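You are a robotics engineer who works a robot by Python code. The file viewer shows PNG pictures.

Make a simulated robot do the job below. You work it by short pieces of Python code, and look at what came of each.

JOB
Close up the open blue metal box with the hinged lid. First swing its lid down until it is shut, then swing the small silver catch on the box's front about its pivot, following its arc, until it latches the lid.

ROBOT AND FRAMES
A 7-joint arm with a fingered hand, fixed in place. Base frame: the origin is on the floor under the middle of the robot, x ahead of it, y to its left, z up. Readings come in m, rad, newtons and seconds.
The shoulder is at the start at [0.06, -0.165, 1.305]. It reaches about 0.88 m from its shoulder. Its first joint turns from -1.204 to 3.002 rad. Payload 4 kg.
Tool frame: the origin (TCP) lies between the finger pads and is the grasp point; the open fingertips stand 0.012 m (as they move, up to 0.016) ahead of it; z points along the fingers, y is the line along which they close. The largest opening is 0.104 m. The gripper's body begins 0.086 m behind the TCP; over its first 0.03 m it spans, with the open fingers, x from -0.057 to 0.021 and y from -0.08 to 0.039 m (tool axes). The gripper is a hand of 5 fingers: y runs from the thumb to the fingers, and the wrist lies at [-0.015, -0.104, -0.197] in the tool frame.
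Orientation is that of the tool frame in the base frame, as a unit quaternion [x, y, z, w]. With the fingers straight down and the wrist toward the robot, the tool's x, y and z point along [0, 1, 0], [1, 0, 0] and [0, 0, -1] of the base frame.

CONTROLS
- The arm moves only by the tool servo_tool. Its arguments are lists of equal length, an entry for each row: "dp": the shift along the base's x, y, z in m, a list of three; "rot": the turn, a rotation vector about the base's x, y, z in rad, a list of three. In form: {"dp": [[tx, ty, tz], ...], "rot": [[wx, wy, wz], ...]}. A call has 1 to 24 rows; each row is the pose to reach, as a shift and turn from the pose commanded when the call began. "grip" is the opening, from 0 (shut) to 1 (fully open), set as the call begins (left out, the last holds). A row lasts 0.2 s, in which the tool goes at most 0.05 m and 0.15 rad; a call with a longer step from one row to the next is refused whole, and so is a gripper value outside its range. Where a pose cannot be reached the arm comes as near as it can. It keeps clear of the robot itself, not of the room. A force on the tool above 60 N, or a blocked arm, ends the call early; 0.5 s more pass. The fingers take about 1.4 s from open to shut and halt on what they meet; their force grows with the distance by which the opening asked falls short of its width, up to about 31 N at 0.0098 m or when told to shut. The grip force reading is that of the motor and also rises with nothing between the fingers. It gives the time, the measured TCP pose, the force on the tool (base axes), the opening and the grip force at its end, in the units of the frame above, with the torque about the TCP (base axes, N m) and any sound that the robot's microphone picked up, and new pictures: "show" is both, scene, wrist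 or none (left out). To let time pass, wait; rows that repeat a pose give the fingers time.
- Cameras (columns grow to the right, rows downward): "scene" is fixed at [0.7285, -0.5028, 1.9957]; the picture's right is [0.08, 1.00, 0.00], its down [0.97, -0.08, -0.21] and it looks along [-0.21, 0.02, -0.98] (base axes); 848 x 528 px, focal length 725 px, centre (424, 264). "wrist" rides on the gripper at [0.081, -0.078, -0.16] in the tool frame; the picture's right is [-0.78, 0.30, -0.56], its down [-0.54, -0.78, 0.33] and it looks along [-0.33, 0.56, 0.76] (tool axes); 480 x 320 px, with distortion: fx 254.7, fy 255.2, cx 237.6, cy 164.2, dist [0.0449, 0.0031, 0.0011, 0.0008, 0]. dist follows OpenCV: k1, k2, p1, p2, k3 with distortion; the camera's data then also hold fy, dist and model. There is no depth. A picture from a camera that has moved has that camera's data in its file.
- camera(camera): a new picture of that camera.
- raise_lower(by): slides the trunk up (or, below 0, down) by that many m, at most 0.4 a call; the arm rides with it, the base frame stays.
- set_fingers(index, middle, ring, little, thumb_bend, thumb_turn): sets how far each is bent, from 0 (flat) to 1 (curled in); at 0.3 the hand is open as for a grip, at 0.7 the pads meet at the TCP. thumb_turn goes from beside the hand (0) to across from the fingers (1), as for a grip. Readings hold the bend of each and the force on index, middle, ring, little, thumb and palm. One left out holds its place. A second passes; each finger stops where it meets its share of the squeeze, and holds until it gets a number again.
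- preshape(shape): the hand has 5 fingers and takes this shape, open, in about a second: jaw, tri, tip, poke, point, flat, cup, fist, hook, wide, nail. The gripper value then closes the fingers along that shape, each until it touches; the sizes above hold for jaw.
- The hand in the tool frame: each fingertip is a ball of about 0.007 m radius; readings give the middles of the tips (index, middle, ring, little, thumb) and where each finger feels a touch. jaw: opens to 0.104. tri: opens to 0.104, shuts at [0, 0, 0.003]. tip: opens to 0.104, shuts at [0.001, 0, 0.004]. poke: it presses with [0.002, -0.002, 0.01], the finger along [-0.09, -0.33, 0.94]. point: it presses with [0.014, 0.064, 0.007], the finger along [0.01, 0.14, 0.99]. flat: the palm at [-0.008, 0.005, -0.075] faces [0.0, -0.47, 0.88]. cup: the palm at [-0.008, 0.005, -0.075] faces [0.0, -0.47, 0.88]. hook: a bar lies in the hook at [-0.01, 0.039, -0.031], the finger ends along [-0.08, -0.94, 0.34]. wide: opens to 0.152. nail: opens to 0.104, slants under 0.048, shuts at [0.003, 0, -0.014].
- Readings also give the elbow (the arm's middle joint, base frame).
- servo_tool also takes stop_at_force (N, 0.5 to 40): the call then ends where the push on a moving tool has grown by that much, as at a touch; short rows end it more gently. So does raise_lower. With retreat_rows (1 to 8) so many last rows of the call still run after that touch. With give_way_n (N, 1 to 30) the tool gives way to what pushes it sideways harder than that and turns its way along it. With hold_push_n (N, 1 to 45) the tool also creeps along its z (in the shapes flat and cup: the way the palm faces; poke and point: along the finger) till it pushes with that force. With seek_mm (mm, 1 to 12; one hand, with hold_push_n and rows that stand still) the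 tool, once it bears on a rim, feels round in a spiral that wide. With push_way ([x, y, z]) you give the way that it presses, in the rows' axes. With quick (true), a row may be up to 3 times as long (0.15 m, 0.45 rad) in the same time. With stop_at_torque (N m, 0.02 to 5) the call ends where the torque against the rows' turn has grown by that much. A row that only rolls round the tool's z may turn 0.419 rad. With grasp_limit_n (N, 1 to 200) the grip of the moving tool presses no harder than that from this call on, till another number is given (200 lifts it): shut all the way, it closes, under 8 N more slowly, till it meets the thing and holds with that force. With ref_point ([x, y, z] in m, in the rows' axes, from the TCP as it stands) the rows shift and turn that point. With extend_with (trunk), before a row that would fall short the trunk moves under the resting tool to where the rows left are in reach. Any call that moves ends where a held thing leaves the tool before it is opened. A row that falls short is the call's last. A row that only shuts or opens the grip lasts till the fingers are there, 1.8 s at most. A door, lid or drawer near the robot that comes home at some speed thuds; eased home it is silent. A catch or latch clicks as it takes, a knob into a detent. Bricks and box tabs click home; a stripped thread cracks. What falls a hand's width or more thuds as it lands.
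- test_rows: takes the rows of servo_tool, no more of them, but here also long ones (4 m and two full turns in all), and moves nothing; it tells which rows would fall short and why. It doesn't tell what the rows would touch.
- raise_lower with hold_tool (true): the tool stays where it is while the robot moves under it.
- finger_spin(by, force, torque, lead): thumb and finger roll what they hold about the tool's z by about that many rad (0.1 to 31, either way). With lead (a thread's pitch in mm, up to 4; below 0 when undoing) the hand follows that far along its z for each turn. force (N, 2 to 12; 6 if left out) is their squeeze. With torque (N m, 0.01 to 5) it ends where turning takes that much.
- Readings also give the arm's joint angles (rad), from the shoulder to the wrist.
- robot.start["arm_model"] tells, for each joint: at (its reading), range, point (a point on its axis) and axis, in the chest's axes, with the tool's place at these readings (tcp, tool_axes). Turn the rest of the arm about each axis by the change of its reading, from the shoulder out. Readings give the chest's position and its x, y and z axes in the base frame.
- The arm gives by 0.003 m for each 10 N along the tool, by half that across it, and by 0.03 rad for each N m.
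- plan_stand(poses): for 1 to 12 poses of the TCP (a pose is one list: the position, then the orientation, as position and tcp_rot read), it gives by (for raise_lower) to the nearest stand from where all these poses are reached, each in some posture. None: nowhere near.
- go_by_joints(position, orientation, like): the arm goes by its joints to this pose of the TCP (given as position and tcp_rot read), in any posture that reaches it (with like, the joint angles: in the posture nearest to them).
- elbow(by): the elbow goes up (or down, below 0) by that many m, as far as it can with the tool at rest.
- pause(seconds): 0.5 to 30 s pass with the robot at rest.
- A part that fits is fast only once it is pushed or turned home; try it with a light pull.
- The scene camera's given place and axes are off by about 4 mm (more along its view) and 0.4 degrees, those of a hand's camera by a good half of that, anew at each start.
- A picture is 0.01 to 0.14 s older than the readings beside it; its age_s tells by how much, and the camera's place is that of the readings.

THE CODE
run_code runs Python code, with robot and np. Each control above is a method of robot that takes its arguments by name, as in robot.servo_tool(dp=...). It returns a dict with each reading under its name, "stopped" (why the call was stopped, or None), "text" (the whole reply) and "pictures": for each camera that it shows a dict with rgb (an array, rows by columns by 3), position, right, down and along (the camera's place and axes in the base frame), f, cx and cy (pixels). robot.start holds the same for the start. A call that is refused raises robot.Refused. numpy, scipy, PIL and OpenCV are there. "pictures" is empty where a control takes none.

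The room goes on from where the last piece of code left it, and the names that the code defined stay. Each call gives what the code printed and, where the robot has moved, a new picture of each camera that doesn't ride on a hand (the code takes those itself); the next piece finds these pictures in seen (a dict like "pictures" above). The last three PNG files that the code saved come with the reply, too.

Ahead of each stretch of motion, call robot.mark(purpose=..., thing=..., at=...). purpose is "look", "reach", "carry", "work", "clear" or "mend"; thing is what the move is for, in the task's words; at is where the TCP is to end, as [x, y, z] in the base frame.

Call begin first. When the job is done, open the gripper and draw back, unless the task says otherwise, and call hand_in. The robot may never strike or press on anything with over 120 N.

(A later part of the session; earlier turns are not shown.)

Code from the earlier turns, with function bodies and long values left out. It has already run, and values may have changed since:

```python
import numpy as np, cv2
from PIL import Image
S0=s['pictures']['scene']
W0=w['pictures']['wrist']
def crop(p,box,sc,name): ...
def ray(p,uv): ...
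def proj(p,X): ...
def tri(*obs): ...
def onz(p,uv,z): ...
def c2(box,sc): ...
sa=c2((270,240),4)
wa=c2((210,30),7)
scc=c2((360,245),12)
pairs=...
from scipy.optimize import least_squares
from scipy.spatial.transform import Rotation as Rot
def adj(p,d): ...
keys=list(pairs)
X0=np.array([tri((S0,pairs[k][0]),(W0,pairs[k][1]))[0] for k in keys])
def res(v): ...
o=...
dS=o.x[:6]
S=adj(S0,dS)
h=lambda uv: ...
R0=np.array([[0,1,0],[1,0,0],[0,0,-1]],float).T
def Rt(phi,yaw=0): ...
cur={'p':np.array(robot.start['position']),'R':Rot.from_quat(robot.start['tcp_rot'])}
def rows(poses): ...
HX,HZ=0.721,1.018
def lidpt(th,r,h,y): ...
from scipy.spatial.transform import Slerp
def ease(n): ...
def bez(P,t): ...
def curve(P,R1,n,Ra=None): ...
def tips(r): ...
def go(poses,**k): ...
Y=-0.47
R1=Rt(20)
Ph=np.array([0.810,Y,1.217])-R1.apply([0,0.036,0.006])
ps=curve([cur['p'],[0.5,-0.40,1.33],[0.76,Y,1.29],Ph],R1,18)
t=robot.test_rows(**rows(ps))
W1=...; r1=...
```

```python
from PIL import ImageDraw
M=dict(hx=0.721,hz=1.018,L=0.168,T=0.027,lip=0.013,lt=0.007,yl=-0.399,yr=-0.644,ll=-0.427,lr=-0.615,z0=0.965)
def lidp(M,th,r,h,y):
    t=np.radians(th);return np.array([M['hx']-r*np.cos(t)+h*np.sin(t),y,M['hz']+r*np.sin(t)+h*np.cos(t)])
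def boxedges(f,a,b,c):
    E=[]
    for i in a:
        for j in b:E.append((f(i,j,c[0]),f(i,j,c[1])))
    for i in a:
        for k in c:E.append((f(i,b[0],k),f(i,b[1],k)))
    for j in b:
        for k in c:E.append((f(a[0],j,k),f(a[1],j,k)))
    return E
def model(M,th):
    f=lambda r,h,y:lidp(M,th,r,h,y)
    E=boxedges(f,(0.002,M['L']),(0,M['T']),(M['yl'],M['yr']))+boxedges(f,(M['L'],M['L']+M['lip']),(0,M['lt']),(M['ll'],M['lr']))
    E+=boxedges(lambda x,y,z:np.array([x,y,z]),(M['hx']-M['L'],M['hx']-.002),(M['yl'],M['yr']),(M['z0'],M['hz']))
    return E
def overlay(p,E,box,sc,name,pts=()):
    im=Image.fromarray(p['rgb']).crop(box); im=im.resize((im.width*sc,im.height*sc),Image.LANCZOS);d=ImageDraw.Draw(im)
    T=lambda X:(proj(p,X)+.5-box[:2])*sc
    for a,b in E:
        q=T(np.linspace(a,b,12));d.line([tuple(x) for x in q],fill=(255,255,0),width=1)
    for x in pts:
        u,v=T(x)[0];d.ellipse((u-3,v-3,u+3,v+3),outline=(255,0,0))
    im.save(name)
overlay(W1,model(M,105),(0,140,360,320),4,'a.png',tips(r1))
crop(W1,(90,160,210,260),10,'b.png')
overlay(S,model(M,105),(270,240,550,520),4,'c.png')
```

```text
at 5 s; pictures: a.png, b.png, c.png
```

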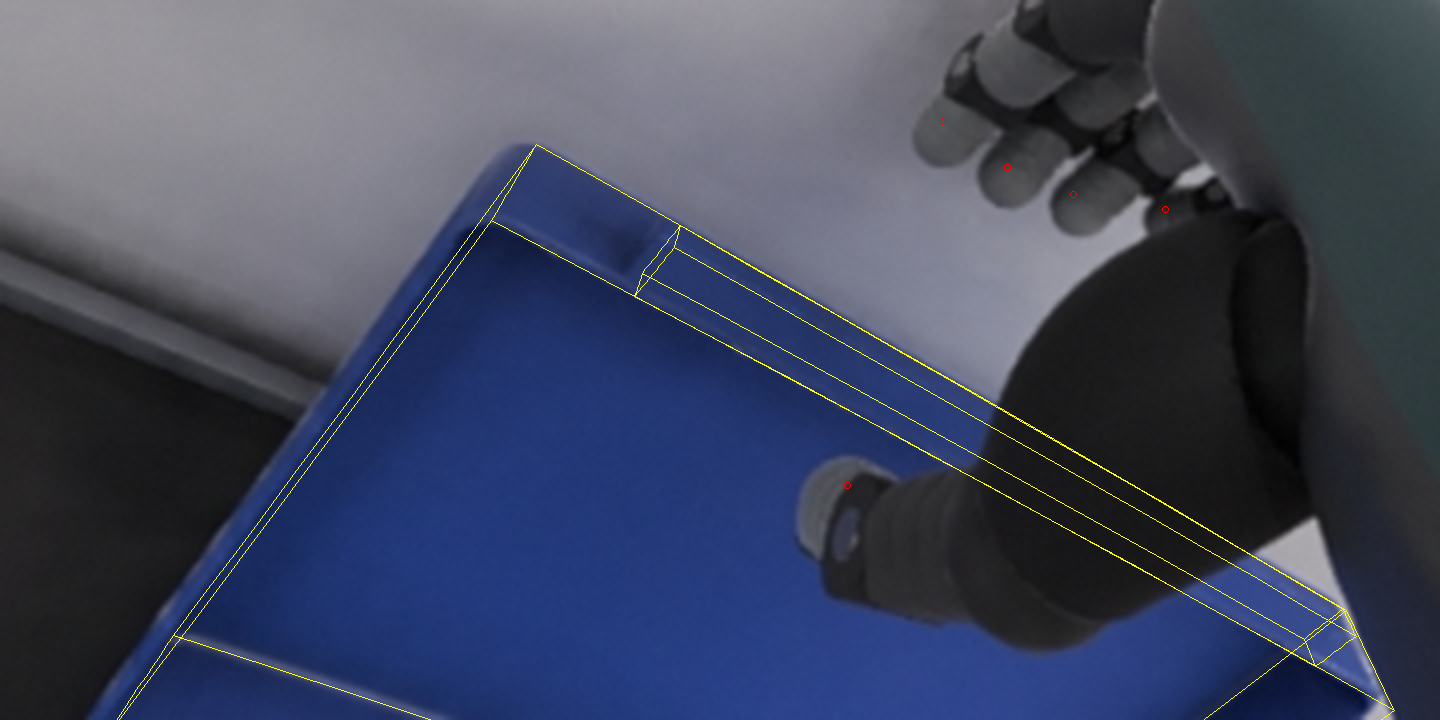

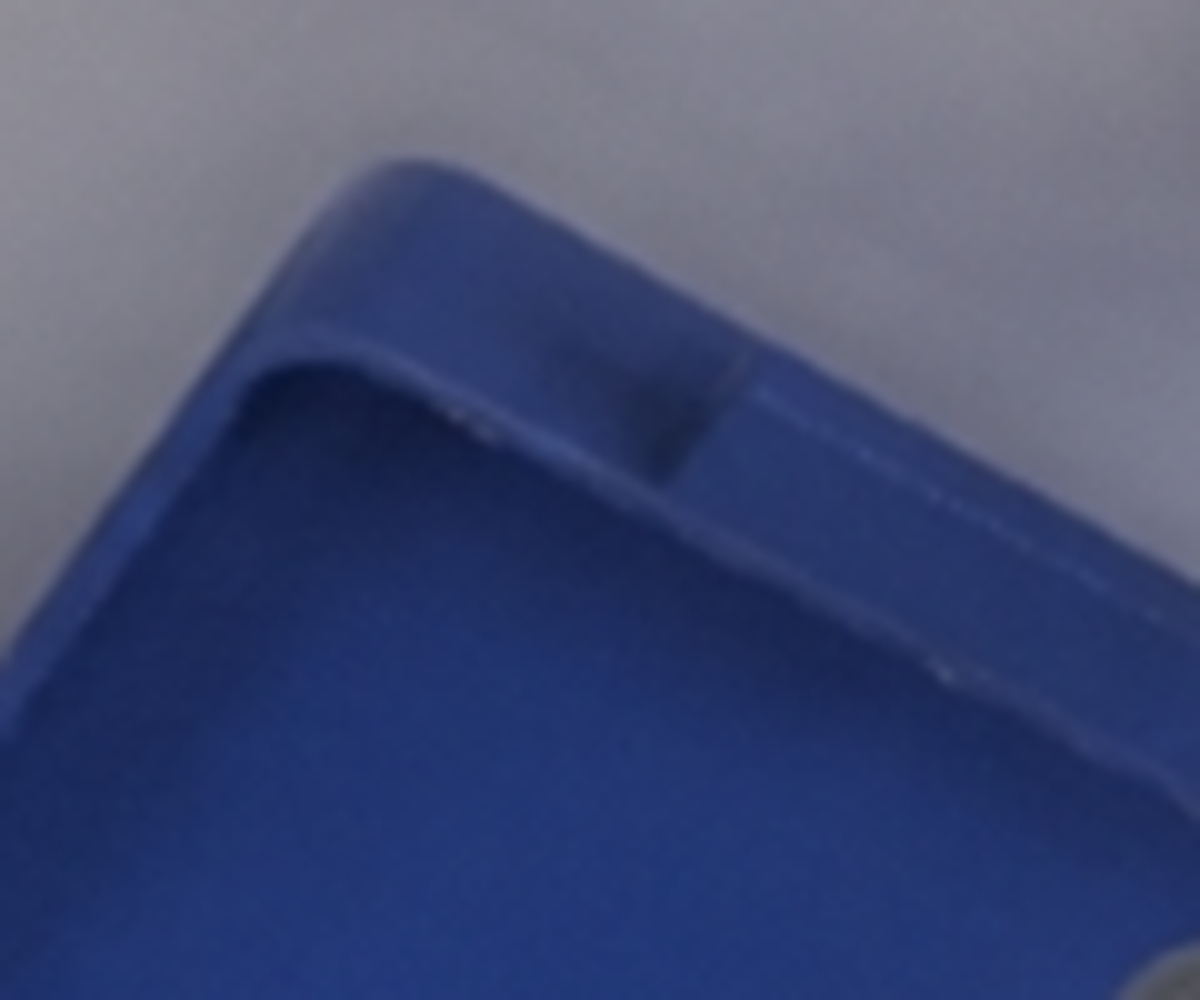

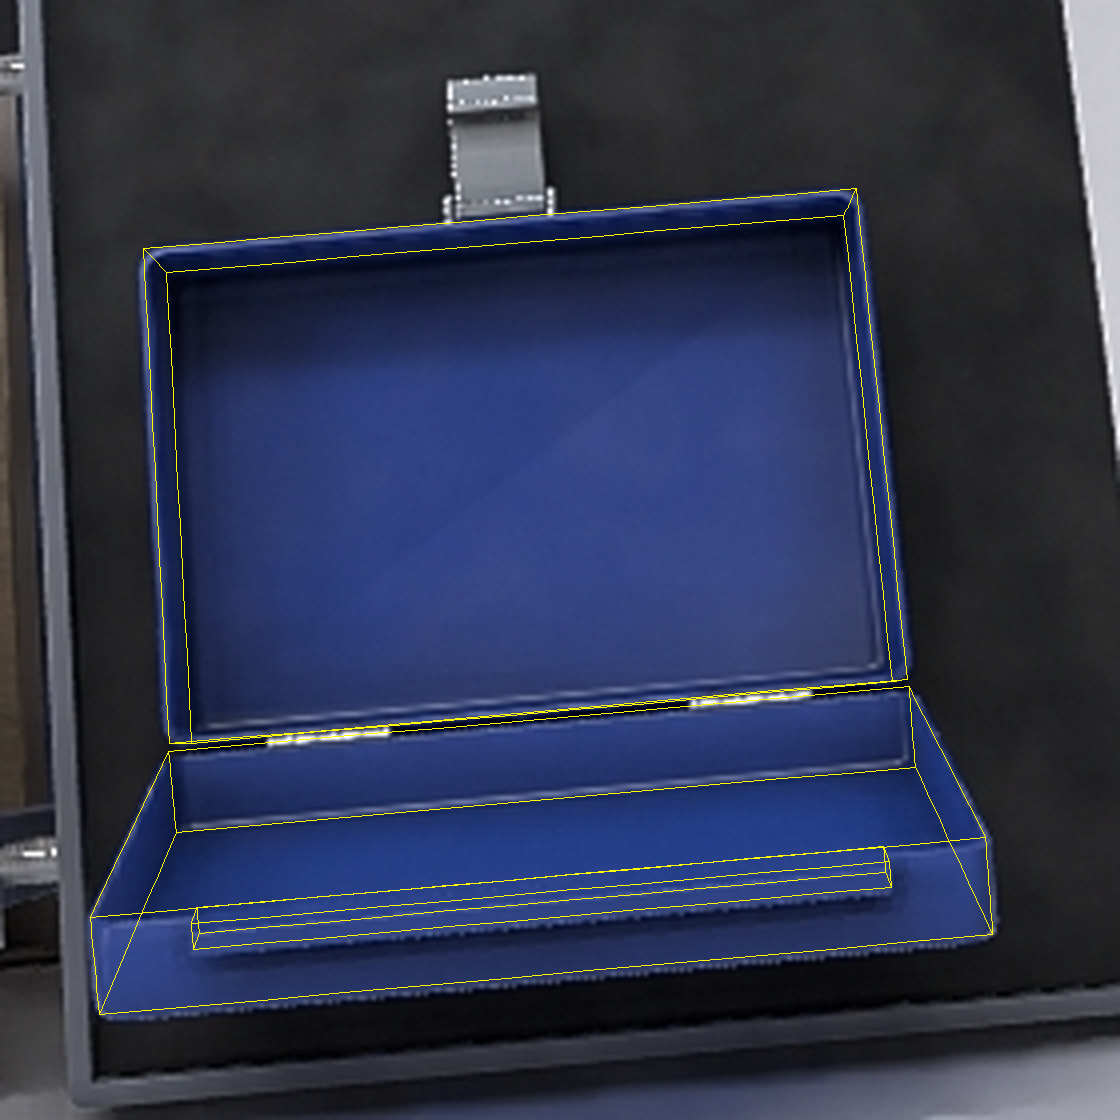

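```python
M.update(T=0.028,lip=0.015,L=0.169)
Pg=lidp(M,105.5,0.152,0.047,Y)-R1.apply([0,0.0365,0.004]);print(Pg)
robot.mark(purpose='reach',thing='lid of the blue metal box',at=Pg.tolist())
ps=curve([cur['p'],cur['p']+[0,0,-0.035],Pg],R1,7)
r=go(ps,show='wrist');W2=r['pictures']['wrist']
overlay(W2,model(M,105.5),(0,60,400,320),3,'a.png',tips(r))
```

```text
[ 0.7712 -0.47    1.1432]
t: 6.7
position: [0.7715, -0.4678, 1.1445]
tcp_rot: [0.697, 0.696, 0.12, 0.124]
ft_force: [1.0, 0.1, 0.6]
torque: [-0.03, 0.0, 0.06]
opening: 0.0579
finger_force: 0.1
shape: jaw
bend: [0.48, 0.48, 0.47, 0.47, 0.48, 1.0]
finger forces: [0.2, 0.0, 0.1, 1.0, 0.0, 0.1]
fingertips: [[0.0066, 0.0365, 0.0041], [-0.0113, 0.0361, 0.0042], [-0.0267, 0.0371, 0.0002], [-0.0422, 0.0399, -0.0122], [-0.0001, -0.037, 0.0026]]
touch: [-, -, -, [-0.0429, 0.0345, -0.0168], -]
joint angles: [1.216, 0.782, -0.642, 0.777, 1.129, -0.848, -0.276]
elbow: [0.2995, -0.3938, 1.2305]
joints allow a turn about the tool's z of: [1.571, -0.349]
trunk travel left (down, up): [-0.8, 0.11]
chest position: [0.0046, -0.0048, 1.303]
chest axes: [[1.0, 0.0001, -0.0032], [-0.0001, 1.0, 0.0037], [0.0032, -0.0037, 1.0]]
tips [[ 0.8072 -0.4612  1.153 ]
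 [ 0.8069 -0.4791  1.1529]
 [ 0.8064 -0.4945  1.1571]
 [ 0.8048 -0.5099  1.1698]
 [ 0.7376 -0.4679  1.1295]]
at 7 s; pictures: scene, a.png
```

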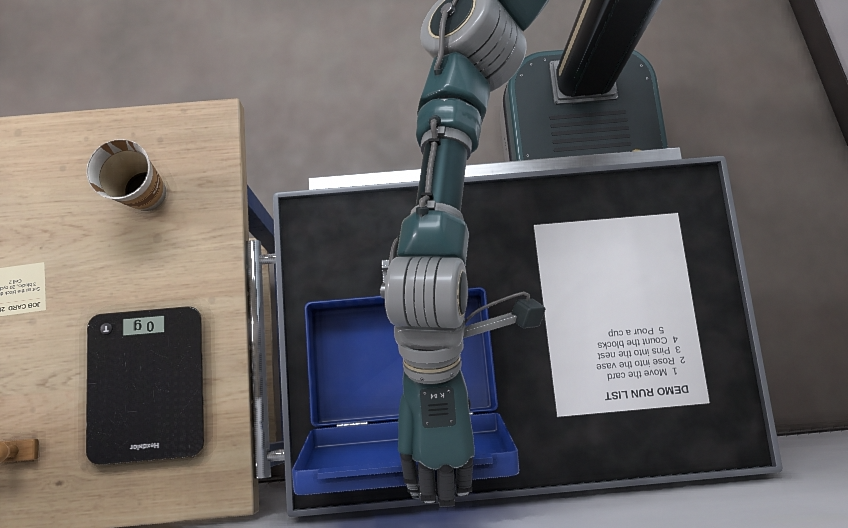

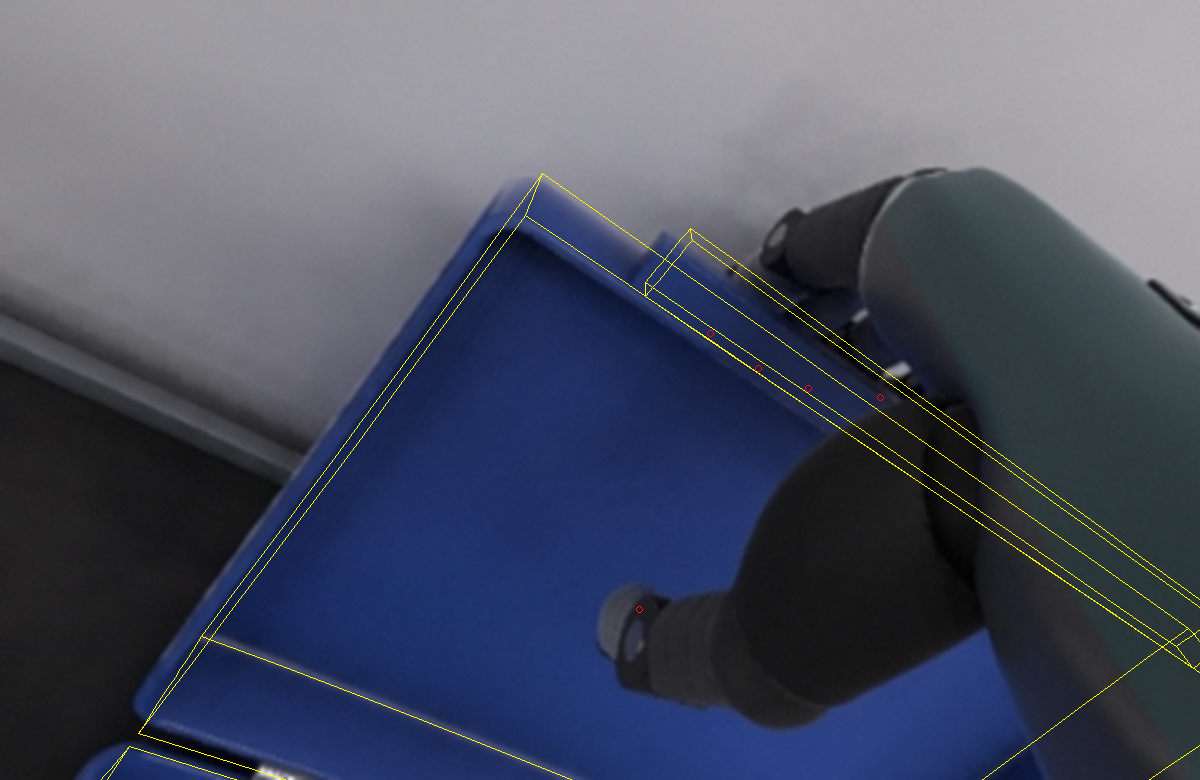

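```python
r2=r
def crop2(p,box,sc,name,gain=1.6):
    a=np.clip(p['rgb'].astype(float)*gain,0,255).astype(np.uint8)
    im=Image.fromarray(a).crop(box); im=im.resize((im.width*sc,im.height*sc),Image.BICUBIC); im.save(name)
crop2(W2,(150,100,290,220),8,'a.png',2)
crop2(W2,(0,200,200,320),6,'b.png',2)
crop2(W1,(240,260,360,320),10,'c.png',1.6)
```

```text
at 7 s; pictures: a.png, b.png, c.png
```

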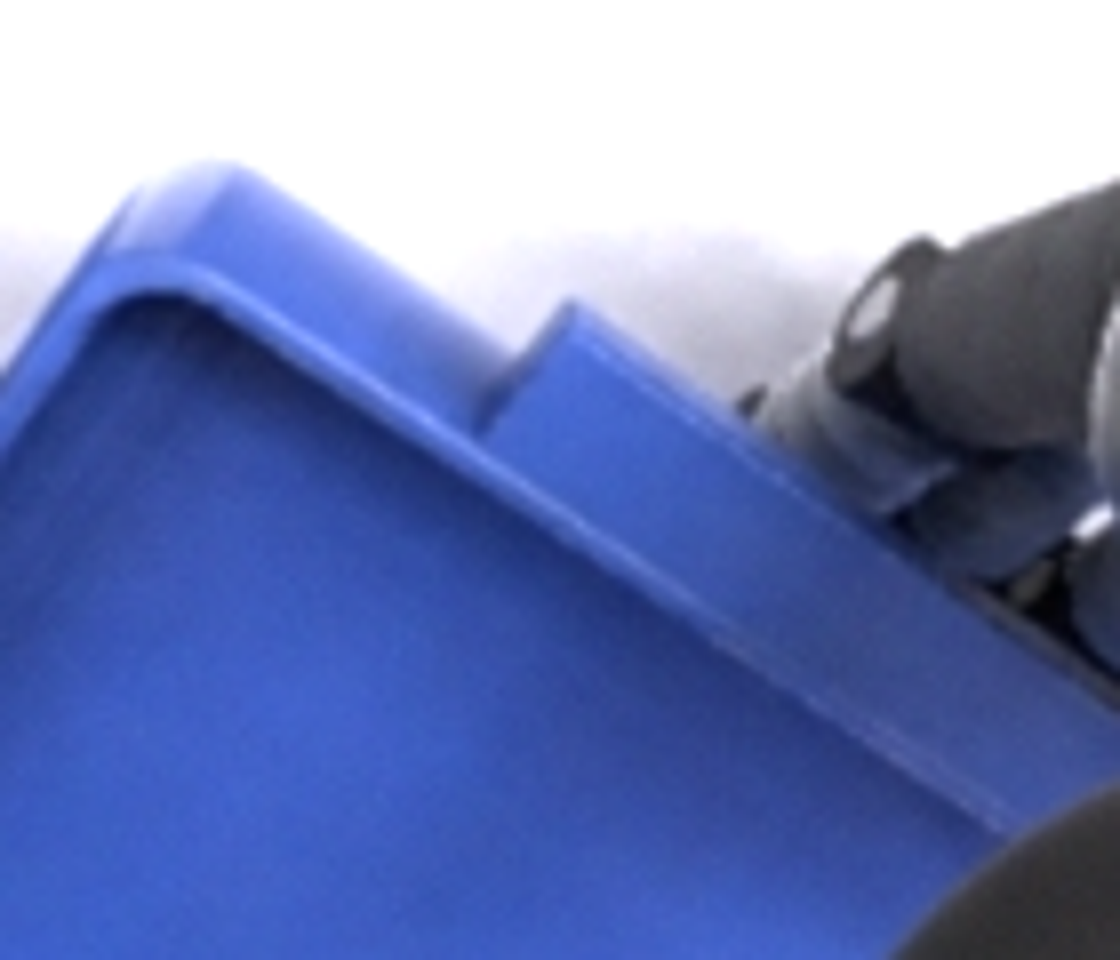

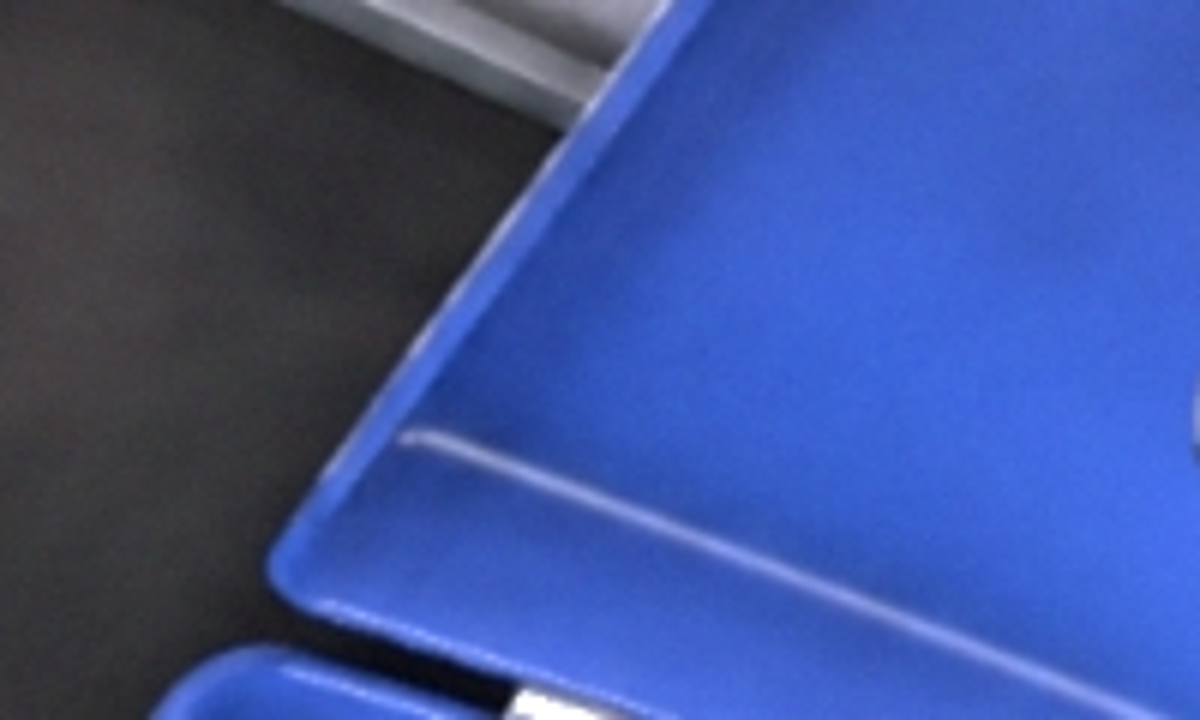

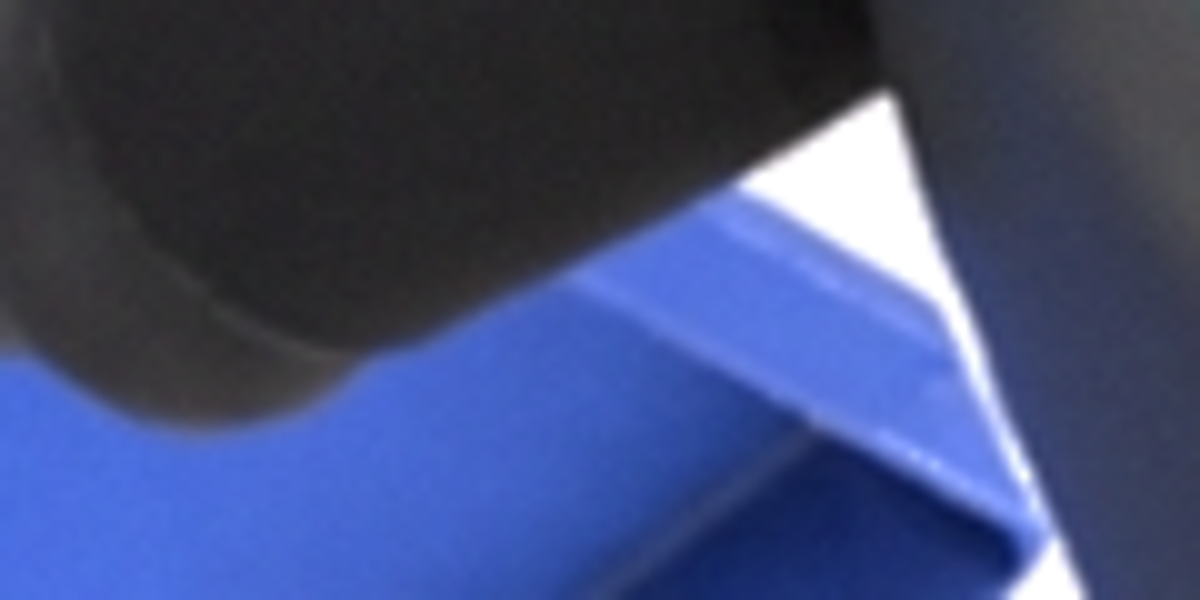

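```python
P0=dict(hx=0.721,hz=1.018,th=105.5,L=0.169,T=0.028,lip=0.015,lh0=0.002,lh1=0.008,yl=-0.399,yr=-0.644,ll=-0.427,lr=-0.615,hy=-0.43,hy2=-0.47,z0=0.965,px0=0.457,px1=0.735,py0=-0.31,py1=-0.095,bz=1.017)
def wadj(p,d):
    A=np.stack([p['right'],p['down'],p['along']],1);return adj(p,np.r_[A@d[:3],A@d[3:]])
w1b=c2((90,160),10);w2a=c2((150,100),8);w2b=c2((0,200),6)
VW={'S0':S0,'W0':W0,'W1':W1,'W2':W2}
lp=lambda r,h,y,th='th':(lambda m:lidp(m,m[th] if isinstance(th,str) else th,r(m),h(m),y(m)))
g=lambda *k:(lambda m:sum(m[i] if isinstance(i,str) else i for i in k))
pt=lambda x,y,z:(lambda m:np.array([x(m),y(m),z(m)]))
lipLL=lp(g('L','lip'),g('lh0'),g('ll'));lipLU=lp(g('L','lip'),g('lh1'),g('ll'));lipRL=lp(g('L','lip'),g('lh0'),g('lr'));lipRU=lp(g('L','lip'),g('lh1'),g('lr'));lipRoot=lp(g('L'),g('lh0'),g('ll'))
PO=[('W2',w2a(575,318),lipLL),('W2',w2a(570,297),lipLU),('W2',w2a(478,440),lipRoot),('W1',w1b(757,390),lipLL),('W1',w1b(757,345),lipLU),('W1',w1b(665,485),lipRoot),
('S0',sa(890,868),lipLL),('S0',sa(890,895),lipLU),('S0',sa(192,932),lipRL),('S0',sa(192,955),lipRU),('W0',wa(668,138),lipLL),('W0',wa(1003,468),lipRL),
('S0',sa(811,693),pt(g('hx'),g('hy'),g('hz'))),('W0',wa(340,500),pt(g('hx'),g('hy'),g('hz'))),('W2',w2b(512,708),pt(g('hx'),g('hy'),g('hz'))),
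('S0',sa(692,704),pt(g('hx'),g('hy2'),g('hz'))),('W0',wa(415,556),pt(g('hx'),g('hy2'),g('hz')))]
for k,(a,b) in {'paper nr':('px0','py0'),'paper nl':('px0','py1'),'paper fl':('px1','py1'),'paper fr':('px1','py0')}.items():
    PO+=[('S0',pairs[k][0],pt(g(a),g(b),g('z0'))),('W0',pairs[k][1],pt(g(a),g(b),g('z0')))]
topE=(lp(g('L'),g('T'),g('yl')),lp(g('L'),g('T'),g('yr')));rimE=(lp(g('L'),g(0),g('yl')),lp(g('L'),g(0),g('yr')))
sideE=(lp(g(0),g(0),g('yl')),lp(g('L'),g(0),g('yl')));sideR=(lp(g(0),g(0),g('yr')),lp(g('L'),g(0),g('yr')))
frontE=(lambda m:np.array([m['hx']-m['L'],m['yl'],m['bz']]),lambda m:np.array([m['hx']-m['L'],m['yr'],m['bz']]))
LO=[('W2',w2a(300,208),topE),('W2',w2a(480,330),topE),('W1',w1b(520,197),topE),('W1',w1b(700,305),topE),('S0',sa(950,942),topE),('S0',sa(150,1016),topE),
('W2',w2a(300,335),rimE),('W2',w2a(450,432),rimE),('W1',w1b(400,355),rimE),('W1',w1b(600,455),rimE),('S0',sa(950,848),rimE),('S0',sa(140,918),rimE),
('W2',w2a(800,490),(lipLL,lipRL)),('W2',w2b(330,485),sideE),('W2',w2b(590,110),sideE),('S0',sa(955,765),sideE),('S0',sa(125,842),sideR),
('S0',sa(300,233),frontE),('S0',sa(800,192),frontE)]
EXTRA=[lambda m:(m['bz']-m['hz']+0.001)/0.002]
def fit():
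    ks=list(P0)
    def unpack(v):
        m=dict(zip(ks,v[12:]));V={k:(adj(p,v[:6]) if k[0]=='S' else wadj(p,v[6:12])) for k,p in VW.items()};return m,V
    def res(v):
        m,V=unpack(v);r=list(np.r_[v[:3]/0.004,v[3:6]/0.005,v[6:9]/0.002,v[9:12]/0.004])
        for k,uv,f in PO:r+=list((proj(V[k],f(m))[0]+.5-uv)/0.7)
        for k,uv,(f1,f2) in LO:
            o,d=ray(V[k],(uv[0]-.5,uv[1]-.5));n=np.cross(f1(m)-o,f2(m)-o);r.append(n@d/np.linalg.norm(n)*V[k]['f']/0.7)
        r+=[e(m) for e in EXTRA]
        r+=[(m[k]-P0[k])/(30 if k.startswith(('th','al')) else 0.03) for k in ks]
        return np.array(r)
    o=least_squares(res,np.r_[np.zeros(12),list(P0.values())],x_scale='jac',loss='soft_l1')
    sd=np.sqrt(np.diag(np.linalg.inv(o.jac.T@o.jac)))
    m,V=unpack(o.x);print('cost',o.cost,'cams',o.x[:12]);print({k:(round(m[k],4),round(s,4)) for k,s in zip(ks,sd[12:])});print(np.round(o.fun[12:-len(ks)],1))
    return m,V,o.x[:12]
m,V,dc=fit()
print(lidp(m,m['th'],m['L'],m['T'],-0.51))
```

```text
cost 12.686703409889834 cams [-0.0004  0.0039  0.0029  0.0069  0.0045  0.0001  0.0005  0.0003  0.0009
  0.0013 -0.0053  0.0017]
{'hx': (np.float64(0.722), np.float64(0.0024)), 'hz': (np.float64(1.0165), np.float64(0.0029)), 'th': (np.float64(105.8604), np.float64(0.346)), 'L': (np.float64(0.1684), np.float64(0.0013)), 'T': (np.float64(0.0257), np.float64(0.0007)), 'lip': (np.float64(0.0119), np.float64(0.0004)), 'lh0': (np.float64(0.0007), np.float64(0.0008)), 'lh1': (np.float64(0.0067), np.float64(0.0008)), 'yl': (np.float64(-0.3931), np.float64(0.0022)), 'yr': (np.float64(-0.6416), np.float64(0.0027)), 'll': (np.float64(-0.4238), np.float64(0.0021)), 'lr': (np.float64(-0.6123), np.float64(0.0024)), 'hy': (np.float64(-0.428), np.float64(0.0023)), 'hy2': (np.float64(-0.4677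), np.float64(0.0026)), 'z0': (np.float64(0.9634), np.float64(0.0032)), 'px0': (np.float64(0.4576), np.float64(0.0026)), 'px1': (np.float64(0.7366), np.float64(0.0027)), 'py0': (np.float64(-0.3067), np.float64(0.0025)), 'py1': (np.float64(-0.0903), np.float64(0.0027)), 'bz': (np.float64(1.0156), np.float64(0.0037))}
[-0.4  1.7  0.2  0.5 -0.1  1.1 -1.1 -1.5  0.9 -1.4 -0.5  0.8 -0.1  1.3
  0.4 -0.7 -0.4  0.5  0.3 -0.  -0.2  0.3 -0.1 -0.1 -0.3 -0.2  0.1 -0.7
 -0.  -0.1 -0.4 -0.4 -0.9 -0.4 -0.2 -0.3  0.1 -0.2 -0.   0.2  0.1 -0.
  0.3  0.5  0.   0.4  0.2 -0.4  0.   0.3  0.9  0.4  0.1  0.8 -0.4 -1.2
  0.6  0.1 -0.4 -1.   0.3  0.8  0.2  0.9 -0.9  0.2 -0.   0.1 -0.   0. ]
[ 0.7927 -0.51    1.1715]
at 7 s; pictures: none, as the robot has not moved
```

```python
def phi_of(th): return np.interp(th,[0,15,30,50,70,106],[53,45,38,29,24,20])
FT=np.array([0,0.028,0.005])
def swing_pose(th,rf=0.155,hf=0.036):
    R=Rt(phi_of(th));return lidp(m,th,rf,hf,Y)-R.apply(FT),R
def prof(n,a=3.,b=4.):
    v=np.minimum(1,np.minimum((np.arange(n)+.7)/a,(n-np.arange(n)-.3)/b));return np.cumsum(v)/v.sum()
ps=[swing_pose(105.5-(105.5-52)*s) for s in prof(13)]
print(cur['p'],ps[0][0],ps[-1][0])
t=robot.test_rows(**rows(ps));print(t['text'])
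robot.mark(purpose='work',thing='lid of the blue metal box',at=ps[-1][0].tolist())
r=go(ps,grip=0.39,show='both');r3=r;W3=r['pictures']['wrist'];S3=r['pictures']['scene']
def model(M,th):
    f=lambda r,h,y:lidp(M,th,r,h,y)
    E=boxedges(f,(0.002,M['L']),(0,M['T']),(M['yl'],M['yr']))+boxedges(f,(M['L'],M['L']+M['lip']),(M['lh0'],M['lh1']),(M['ll'],M['lr']))
    E+=boxedges(lambda x,y,z:np.array([x,y,z]),(M['hx']-M['L'],M['hx']-.002),(M['yl'],M['yr']),(M['z0'],M['bz']))
    return E
overlay(wadj(W3,dc[6:]),model(m,52),(0,0,480,320),3,'a.png',tips(r))
overlay(adj(S3,dc[:6]),model(m,52),(270,240,550,520),4,'b.png',tips(r))
```

```text
[ 0.7712 -0.47    1.1432] [ 0.767 -0.47   1.153] [ 0.6279 -0.47    1.1519]
every row is in reach
fingertips at the last pose, as now bent (base frame): [[0.662, -0.463, 1.165], [0.662, -0.48, 1.165], [0.661, -0.496, 1.169], [0.658, -0.511, 1.181], [0.597, -0.469, 1.131]]
t: 10.3
position: [0.6279, -0.4677, 1.1522]
tcp_rot: [0.685, 0.686, 0.174, 0.173]
ft_force: [-0.3, 0.6, -0.5]
torque: [0.03, -0.01, -0.01]
opening: 0.0393
finger_force: 0.0
shape: jaw
bend: [0.54, 0.54, 0.55, 0.54, 0.55, 1.0]
finger forces: [0.0, 0.1, 0.1, 0.1, 1.4, 0.0]
fingertips: [[0.0061, 0.0272, 0.0043], [-0.0109, 0.0275, 0.0036], [-0.0269, 0.0277, 0.0002], [-0.0425, 0.0307, -0.0119], [-0.0004, -0.0289, 0.0023]]
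touch: [-, -, -, -, [-0.0004, -0.0217, 0.0006]]
joint angles: [0.59, 1.34, -0.468, 1.581, 1.187, -0.574, 0.208]
elbow: [0.1224, -0.4947, 1.2398]
joints allow a turn about the tool's z of: [3.142, 0.0]
trunk travel left (down, up): [-0.8, 0.11]
chest position: [0.0025, -0.005, 1.3028]
chest axes: [[1.0, 0.0, -0.0017], [0.0, 1.0, 0.0042], [0.0017, -0.0042, 1.0]]
tips [[ 0.6539 -0.4616  1.1614]
 [ 0.6538 -0.4786  1.1621]
 [ 0.6524 -0.4946  1.1652]
 [ 0.6493 -0.5102  1.1772]
 [ 0.6036 -0.4681  1.1364]]
at 10 s; pictures: scene, a.png, b.png
```

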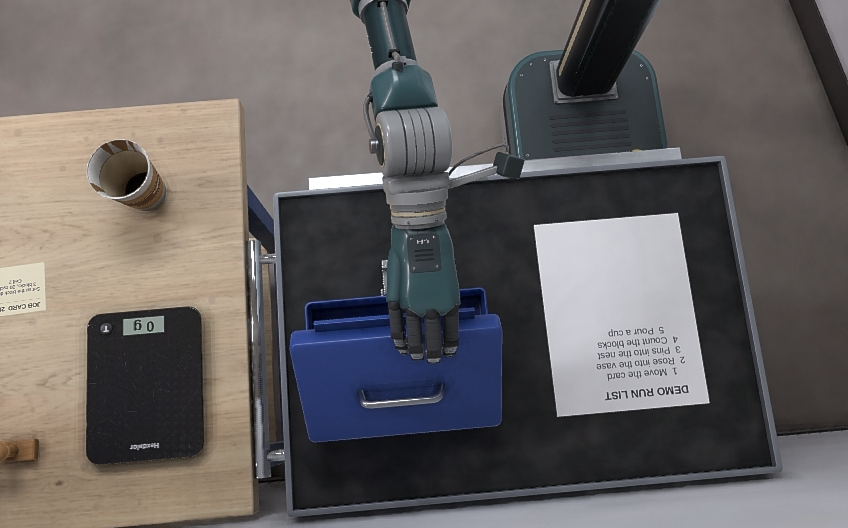

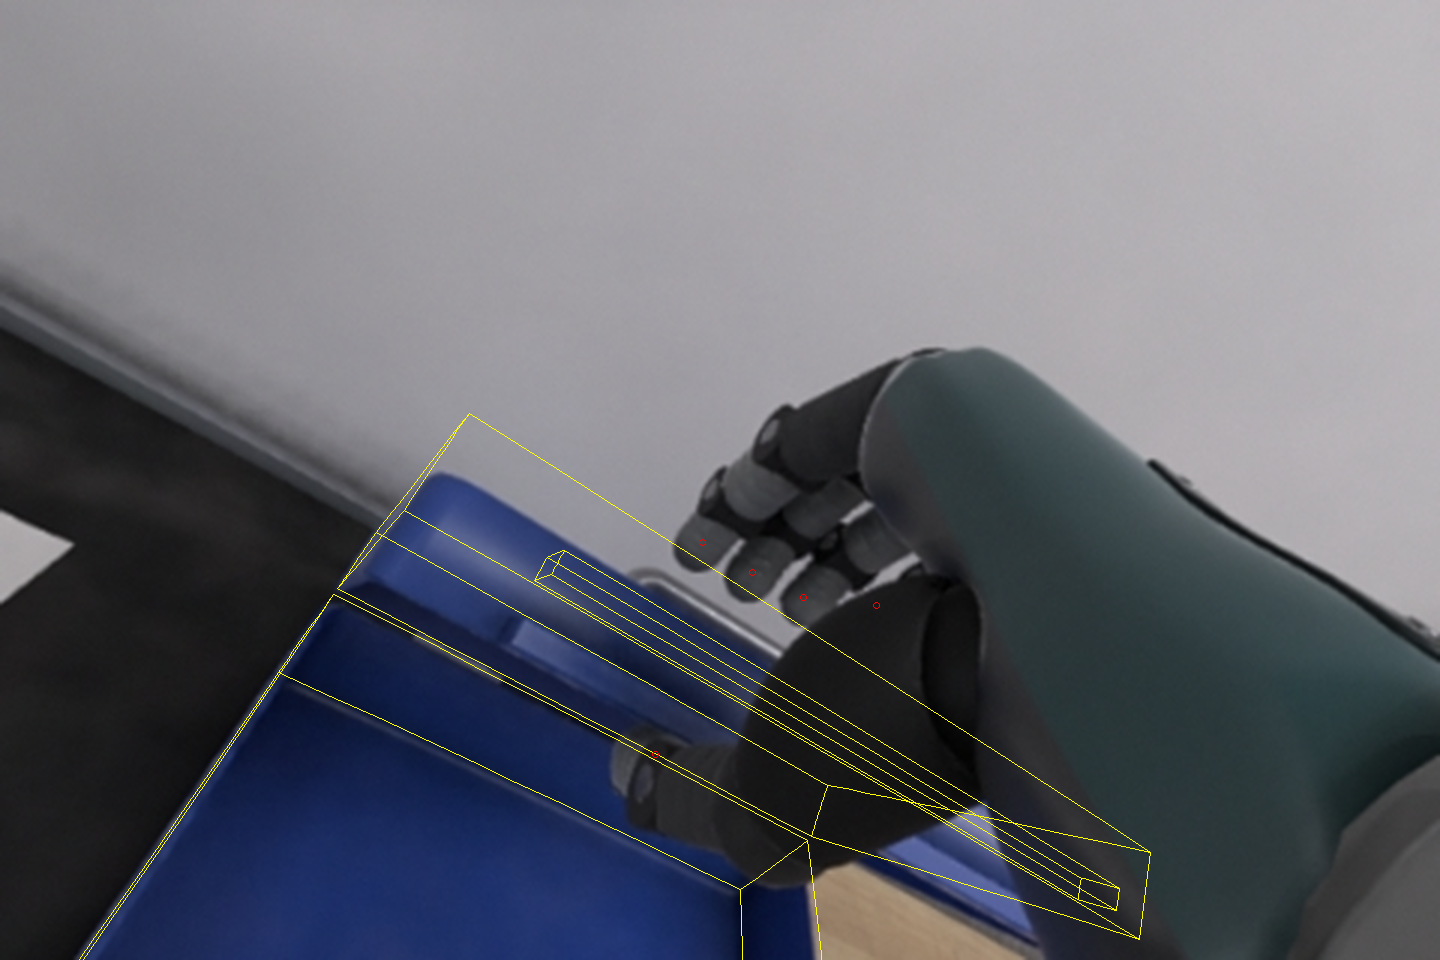

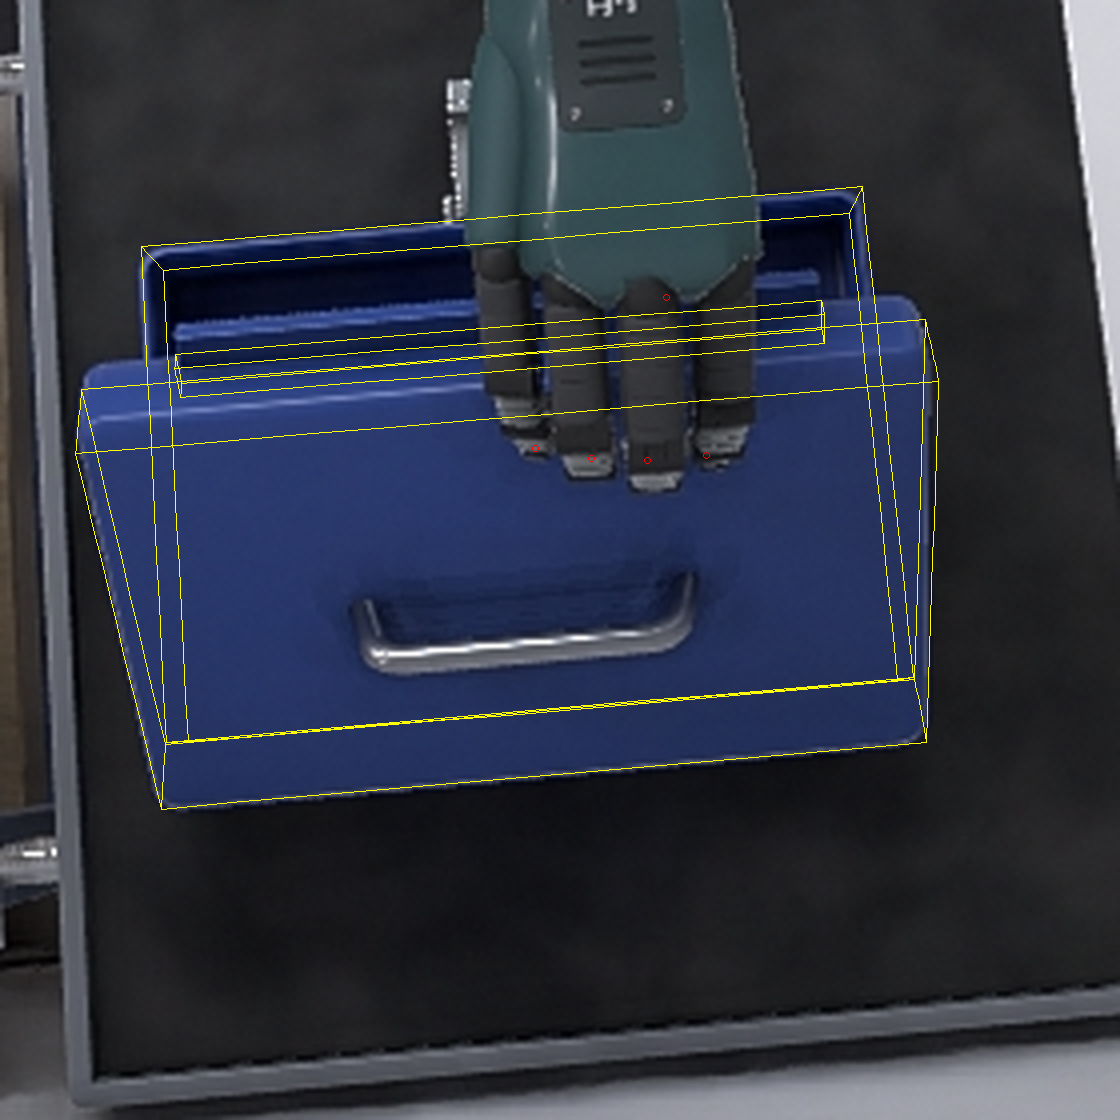

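```python
TT=np.array([-0.0004,-0.0289,0.0023])
def inlid(X,th):
    t=np.radians(th);d=np.array([X[0]-m['hx'],X[2]-m['hz']]);return d@[-np.cos(t),np.sin(t)],d@[np.sin(t),np.cos(t)]
print(inlid(tips(r3)[4],47.5))
def phi2(th): return np.interp(th,[0,12,47.5],[53,47,28.6])
def low_pose(th,rt,y=Y):
    R=Rt(phi2(th));return lidp(m,th,rt,-0.0065,y)-R.apply(TT),R
ps=[low_pose(47.5-(47.5-12)*s,0.1685+0.0035*s) for s in prof(11)]
print(cur['p'],ps[0][0],ps[-1][0])
# dry test of what follows as well
Rc=Rt(53);TO=np.array([0,-0.06,0.002])
later=[low_pose(0,0.178),(np.array([0.485,-0.518,0.976])-Rc.apply(TO),Rc),(np.array([0.53,-0.518,1.025])-Rc.apply(TO),Rc)]
t=robot.test_rows(**rows(ps+later));print(t['text'])
robot.mark(purpose='work',thing='lid of the blue metal box',at=ps[-1][0].tolist())
r=go(ps,show='both');r4=r;W4=r['pictures']['wrist'];S4=r['pictures']['scene']
overlay(wadj(W4,dc[6:]),model(m,12),(0,0,480,320),3,'a.png',tips(r))
overlay(adj(S4,dc[:6]),model(m,12),(270,200,550,480),4,'b.png',tips(r))
```

```text
(np.float64(0.16838945887540274), np.float64(-0.006318717755884991))
[ 0.6279 -0.47    1.1519] [ 0.6252 -0.4696  1.1504] [ 0.5704 -0.4696  1.0687]
every row is in reach
fingertips at the last pose, as now bent (base frame): [[0.584, -0.511, 1.093], [0.585, -0.528, 1.094], [0.582, -0.544, 1.096], [0.573, -0.56, 1.105], [0.551, -0.517, 1.05]]
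t: 13.0
position: [0.5705, -0.4666, 1.0683]
tcp_rot: [0.649, 0.648, 0.282, 0.281]
ft_force: [-0.8, 0.2, -1.9]
torque: [-0.07, 0.0, 0.0]
opening: 0.0396
finger_force: 0.0
shape: jaw
bend: [0.54, 0.54, 0.55, 0.54, 0.55, 1.0]
finger forces: [0.0, 0.0, 0.0, 0.0, 2.0, 0.1]
fingertips: [[0.0061, 0.0272, 0.0043], [-0.0109, 0.0275, 0.0036], [-0.0269, 0.0277, 0.0002], [-0.0425, 0.0307, -0.0119], [-0.0004, -0.0289, 0.0023]]
touch: [-, -, -, -, [0.0, -0.0239, -0.0051]]
joint angles: [-0.305, 1.121, 0.185, 1.707, 0.047, -0.049, 1.082]
elbow: [0.0333, -0.4761, 1.1642]
joints allow a turn about the tool's z of: [5.061, -4.712]
trunk travel left (down, up): [-0.8, 0.11]
chest position: [0.0022, -0.0052, 1.3083]
chest axes: [[1.0, 0.0, -0.0012], [0.0, 1.0, 0.0043], [0.0012, -0.0043, 1.0]]
tips [[ 0.5922 -0.4605  1.0852]
 [ 0.5919 -0.4775  1.0859]
 [ 0.5895 -0.4936  1.0883]
 [ 0.5827 -0.5092  1.0988]
 [ 0.5524 -0.4669  1.0456]]
at 13 s; pictures: scene, a.png, b.png
```

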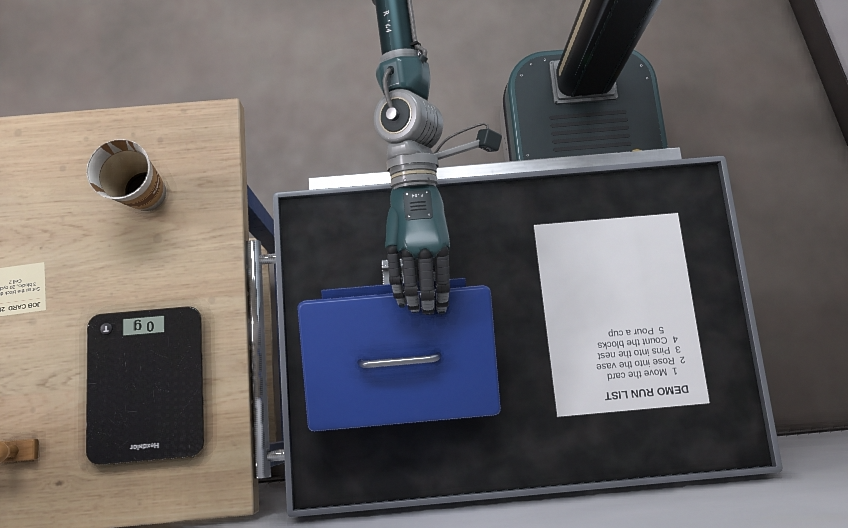

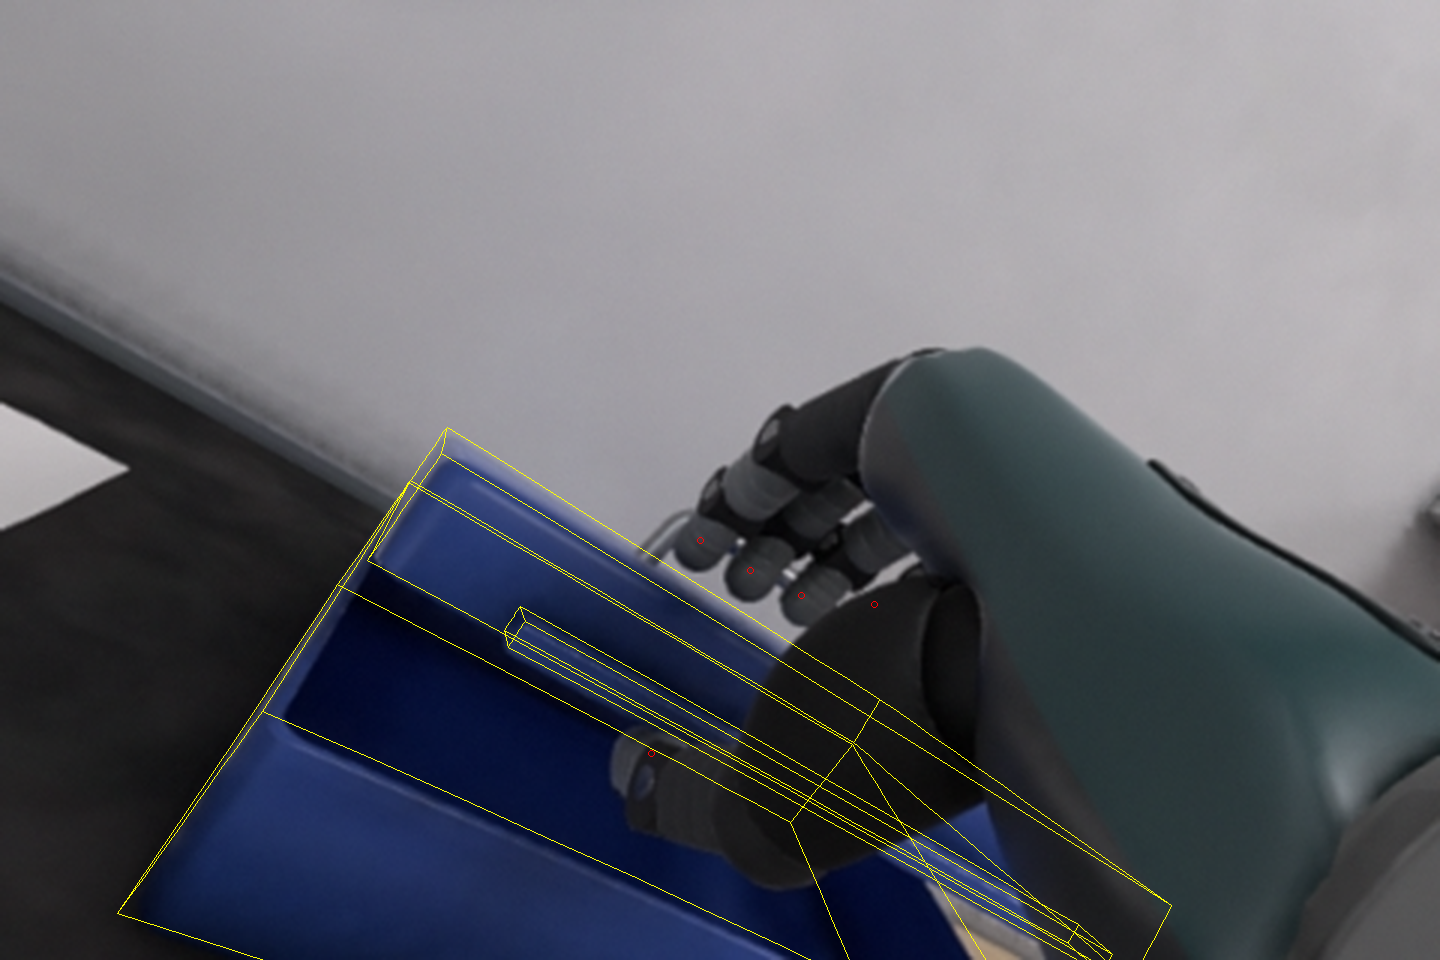

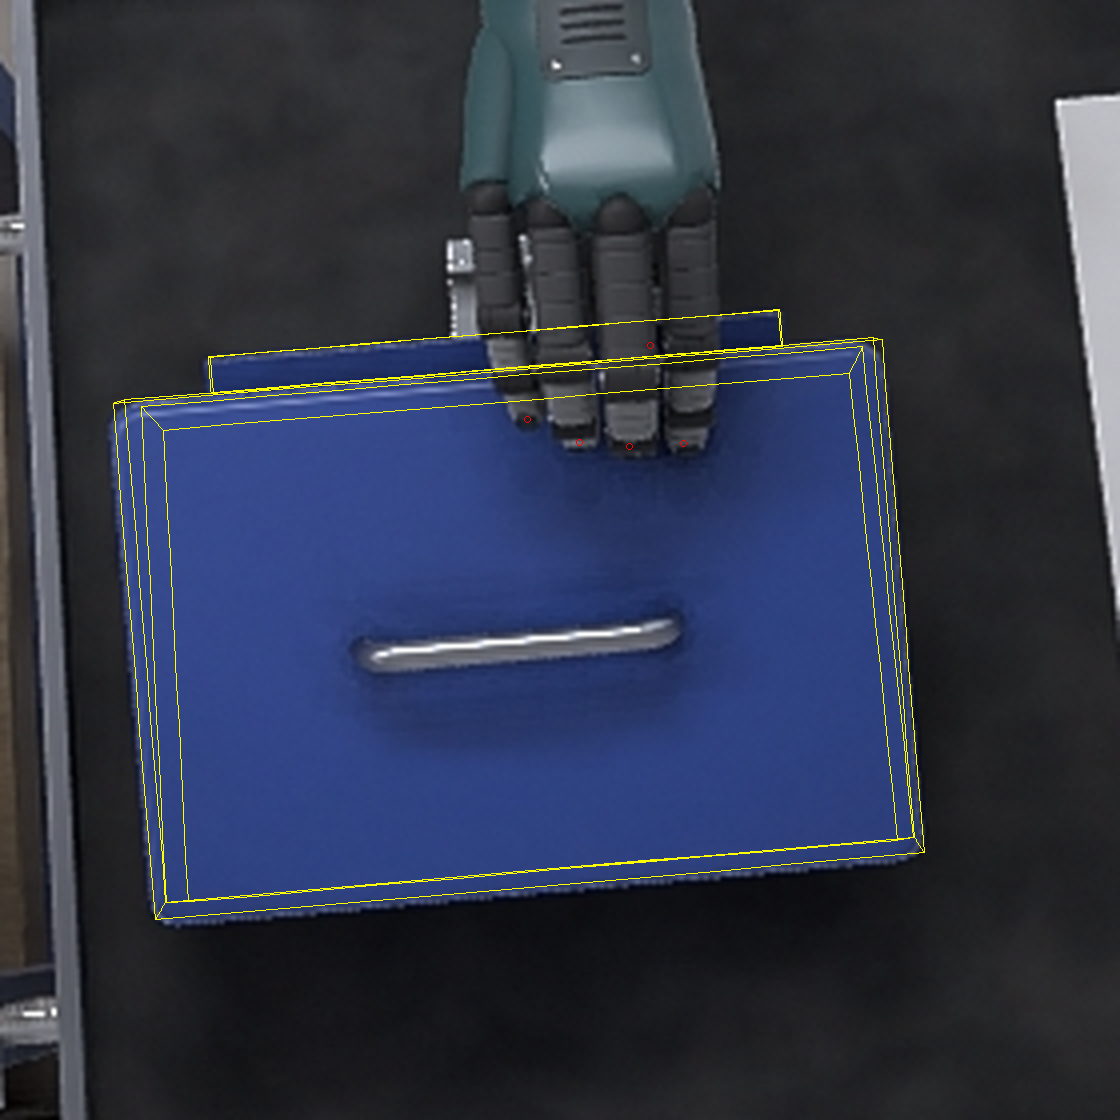

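```python
crop2(W4,(60,130,280,310),6,'a.png',2.2)
crop2(W4,(200,150,300,230),12,'b.png',1.8)
crop2(W3,(80,140,260,290),7,'c.png',2.2)
```

```text
at 13 s; pictures: a.png, b.png, c.png
```

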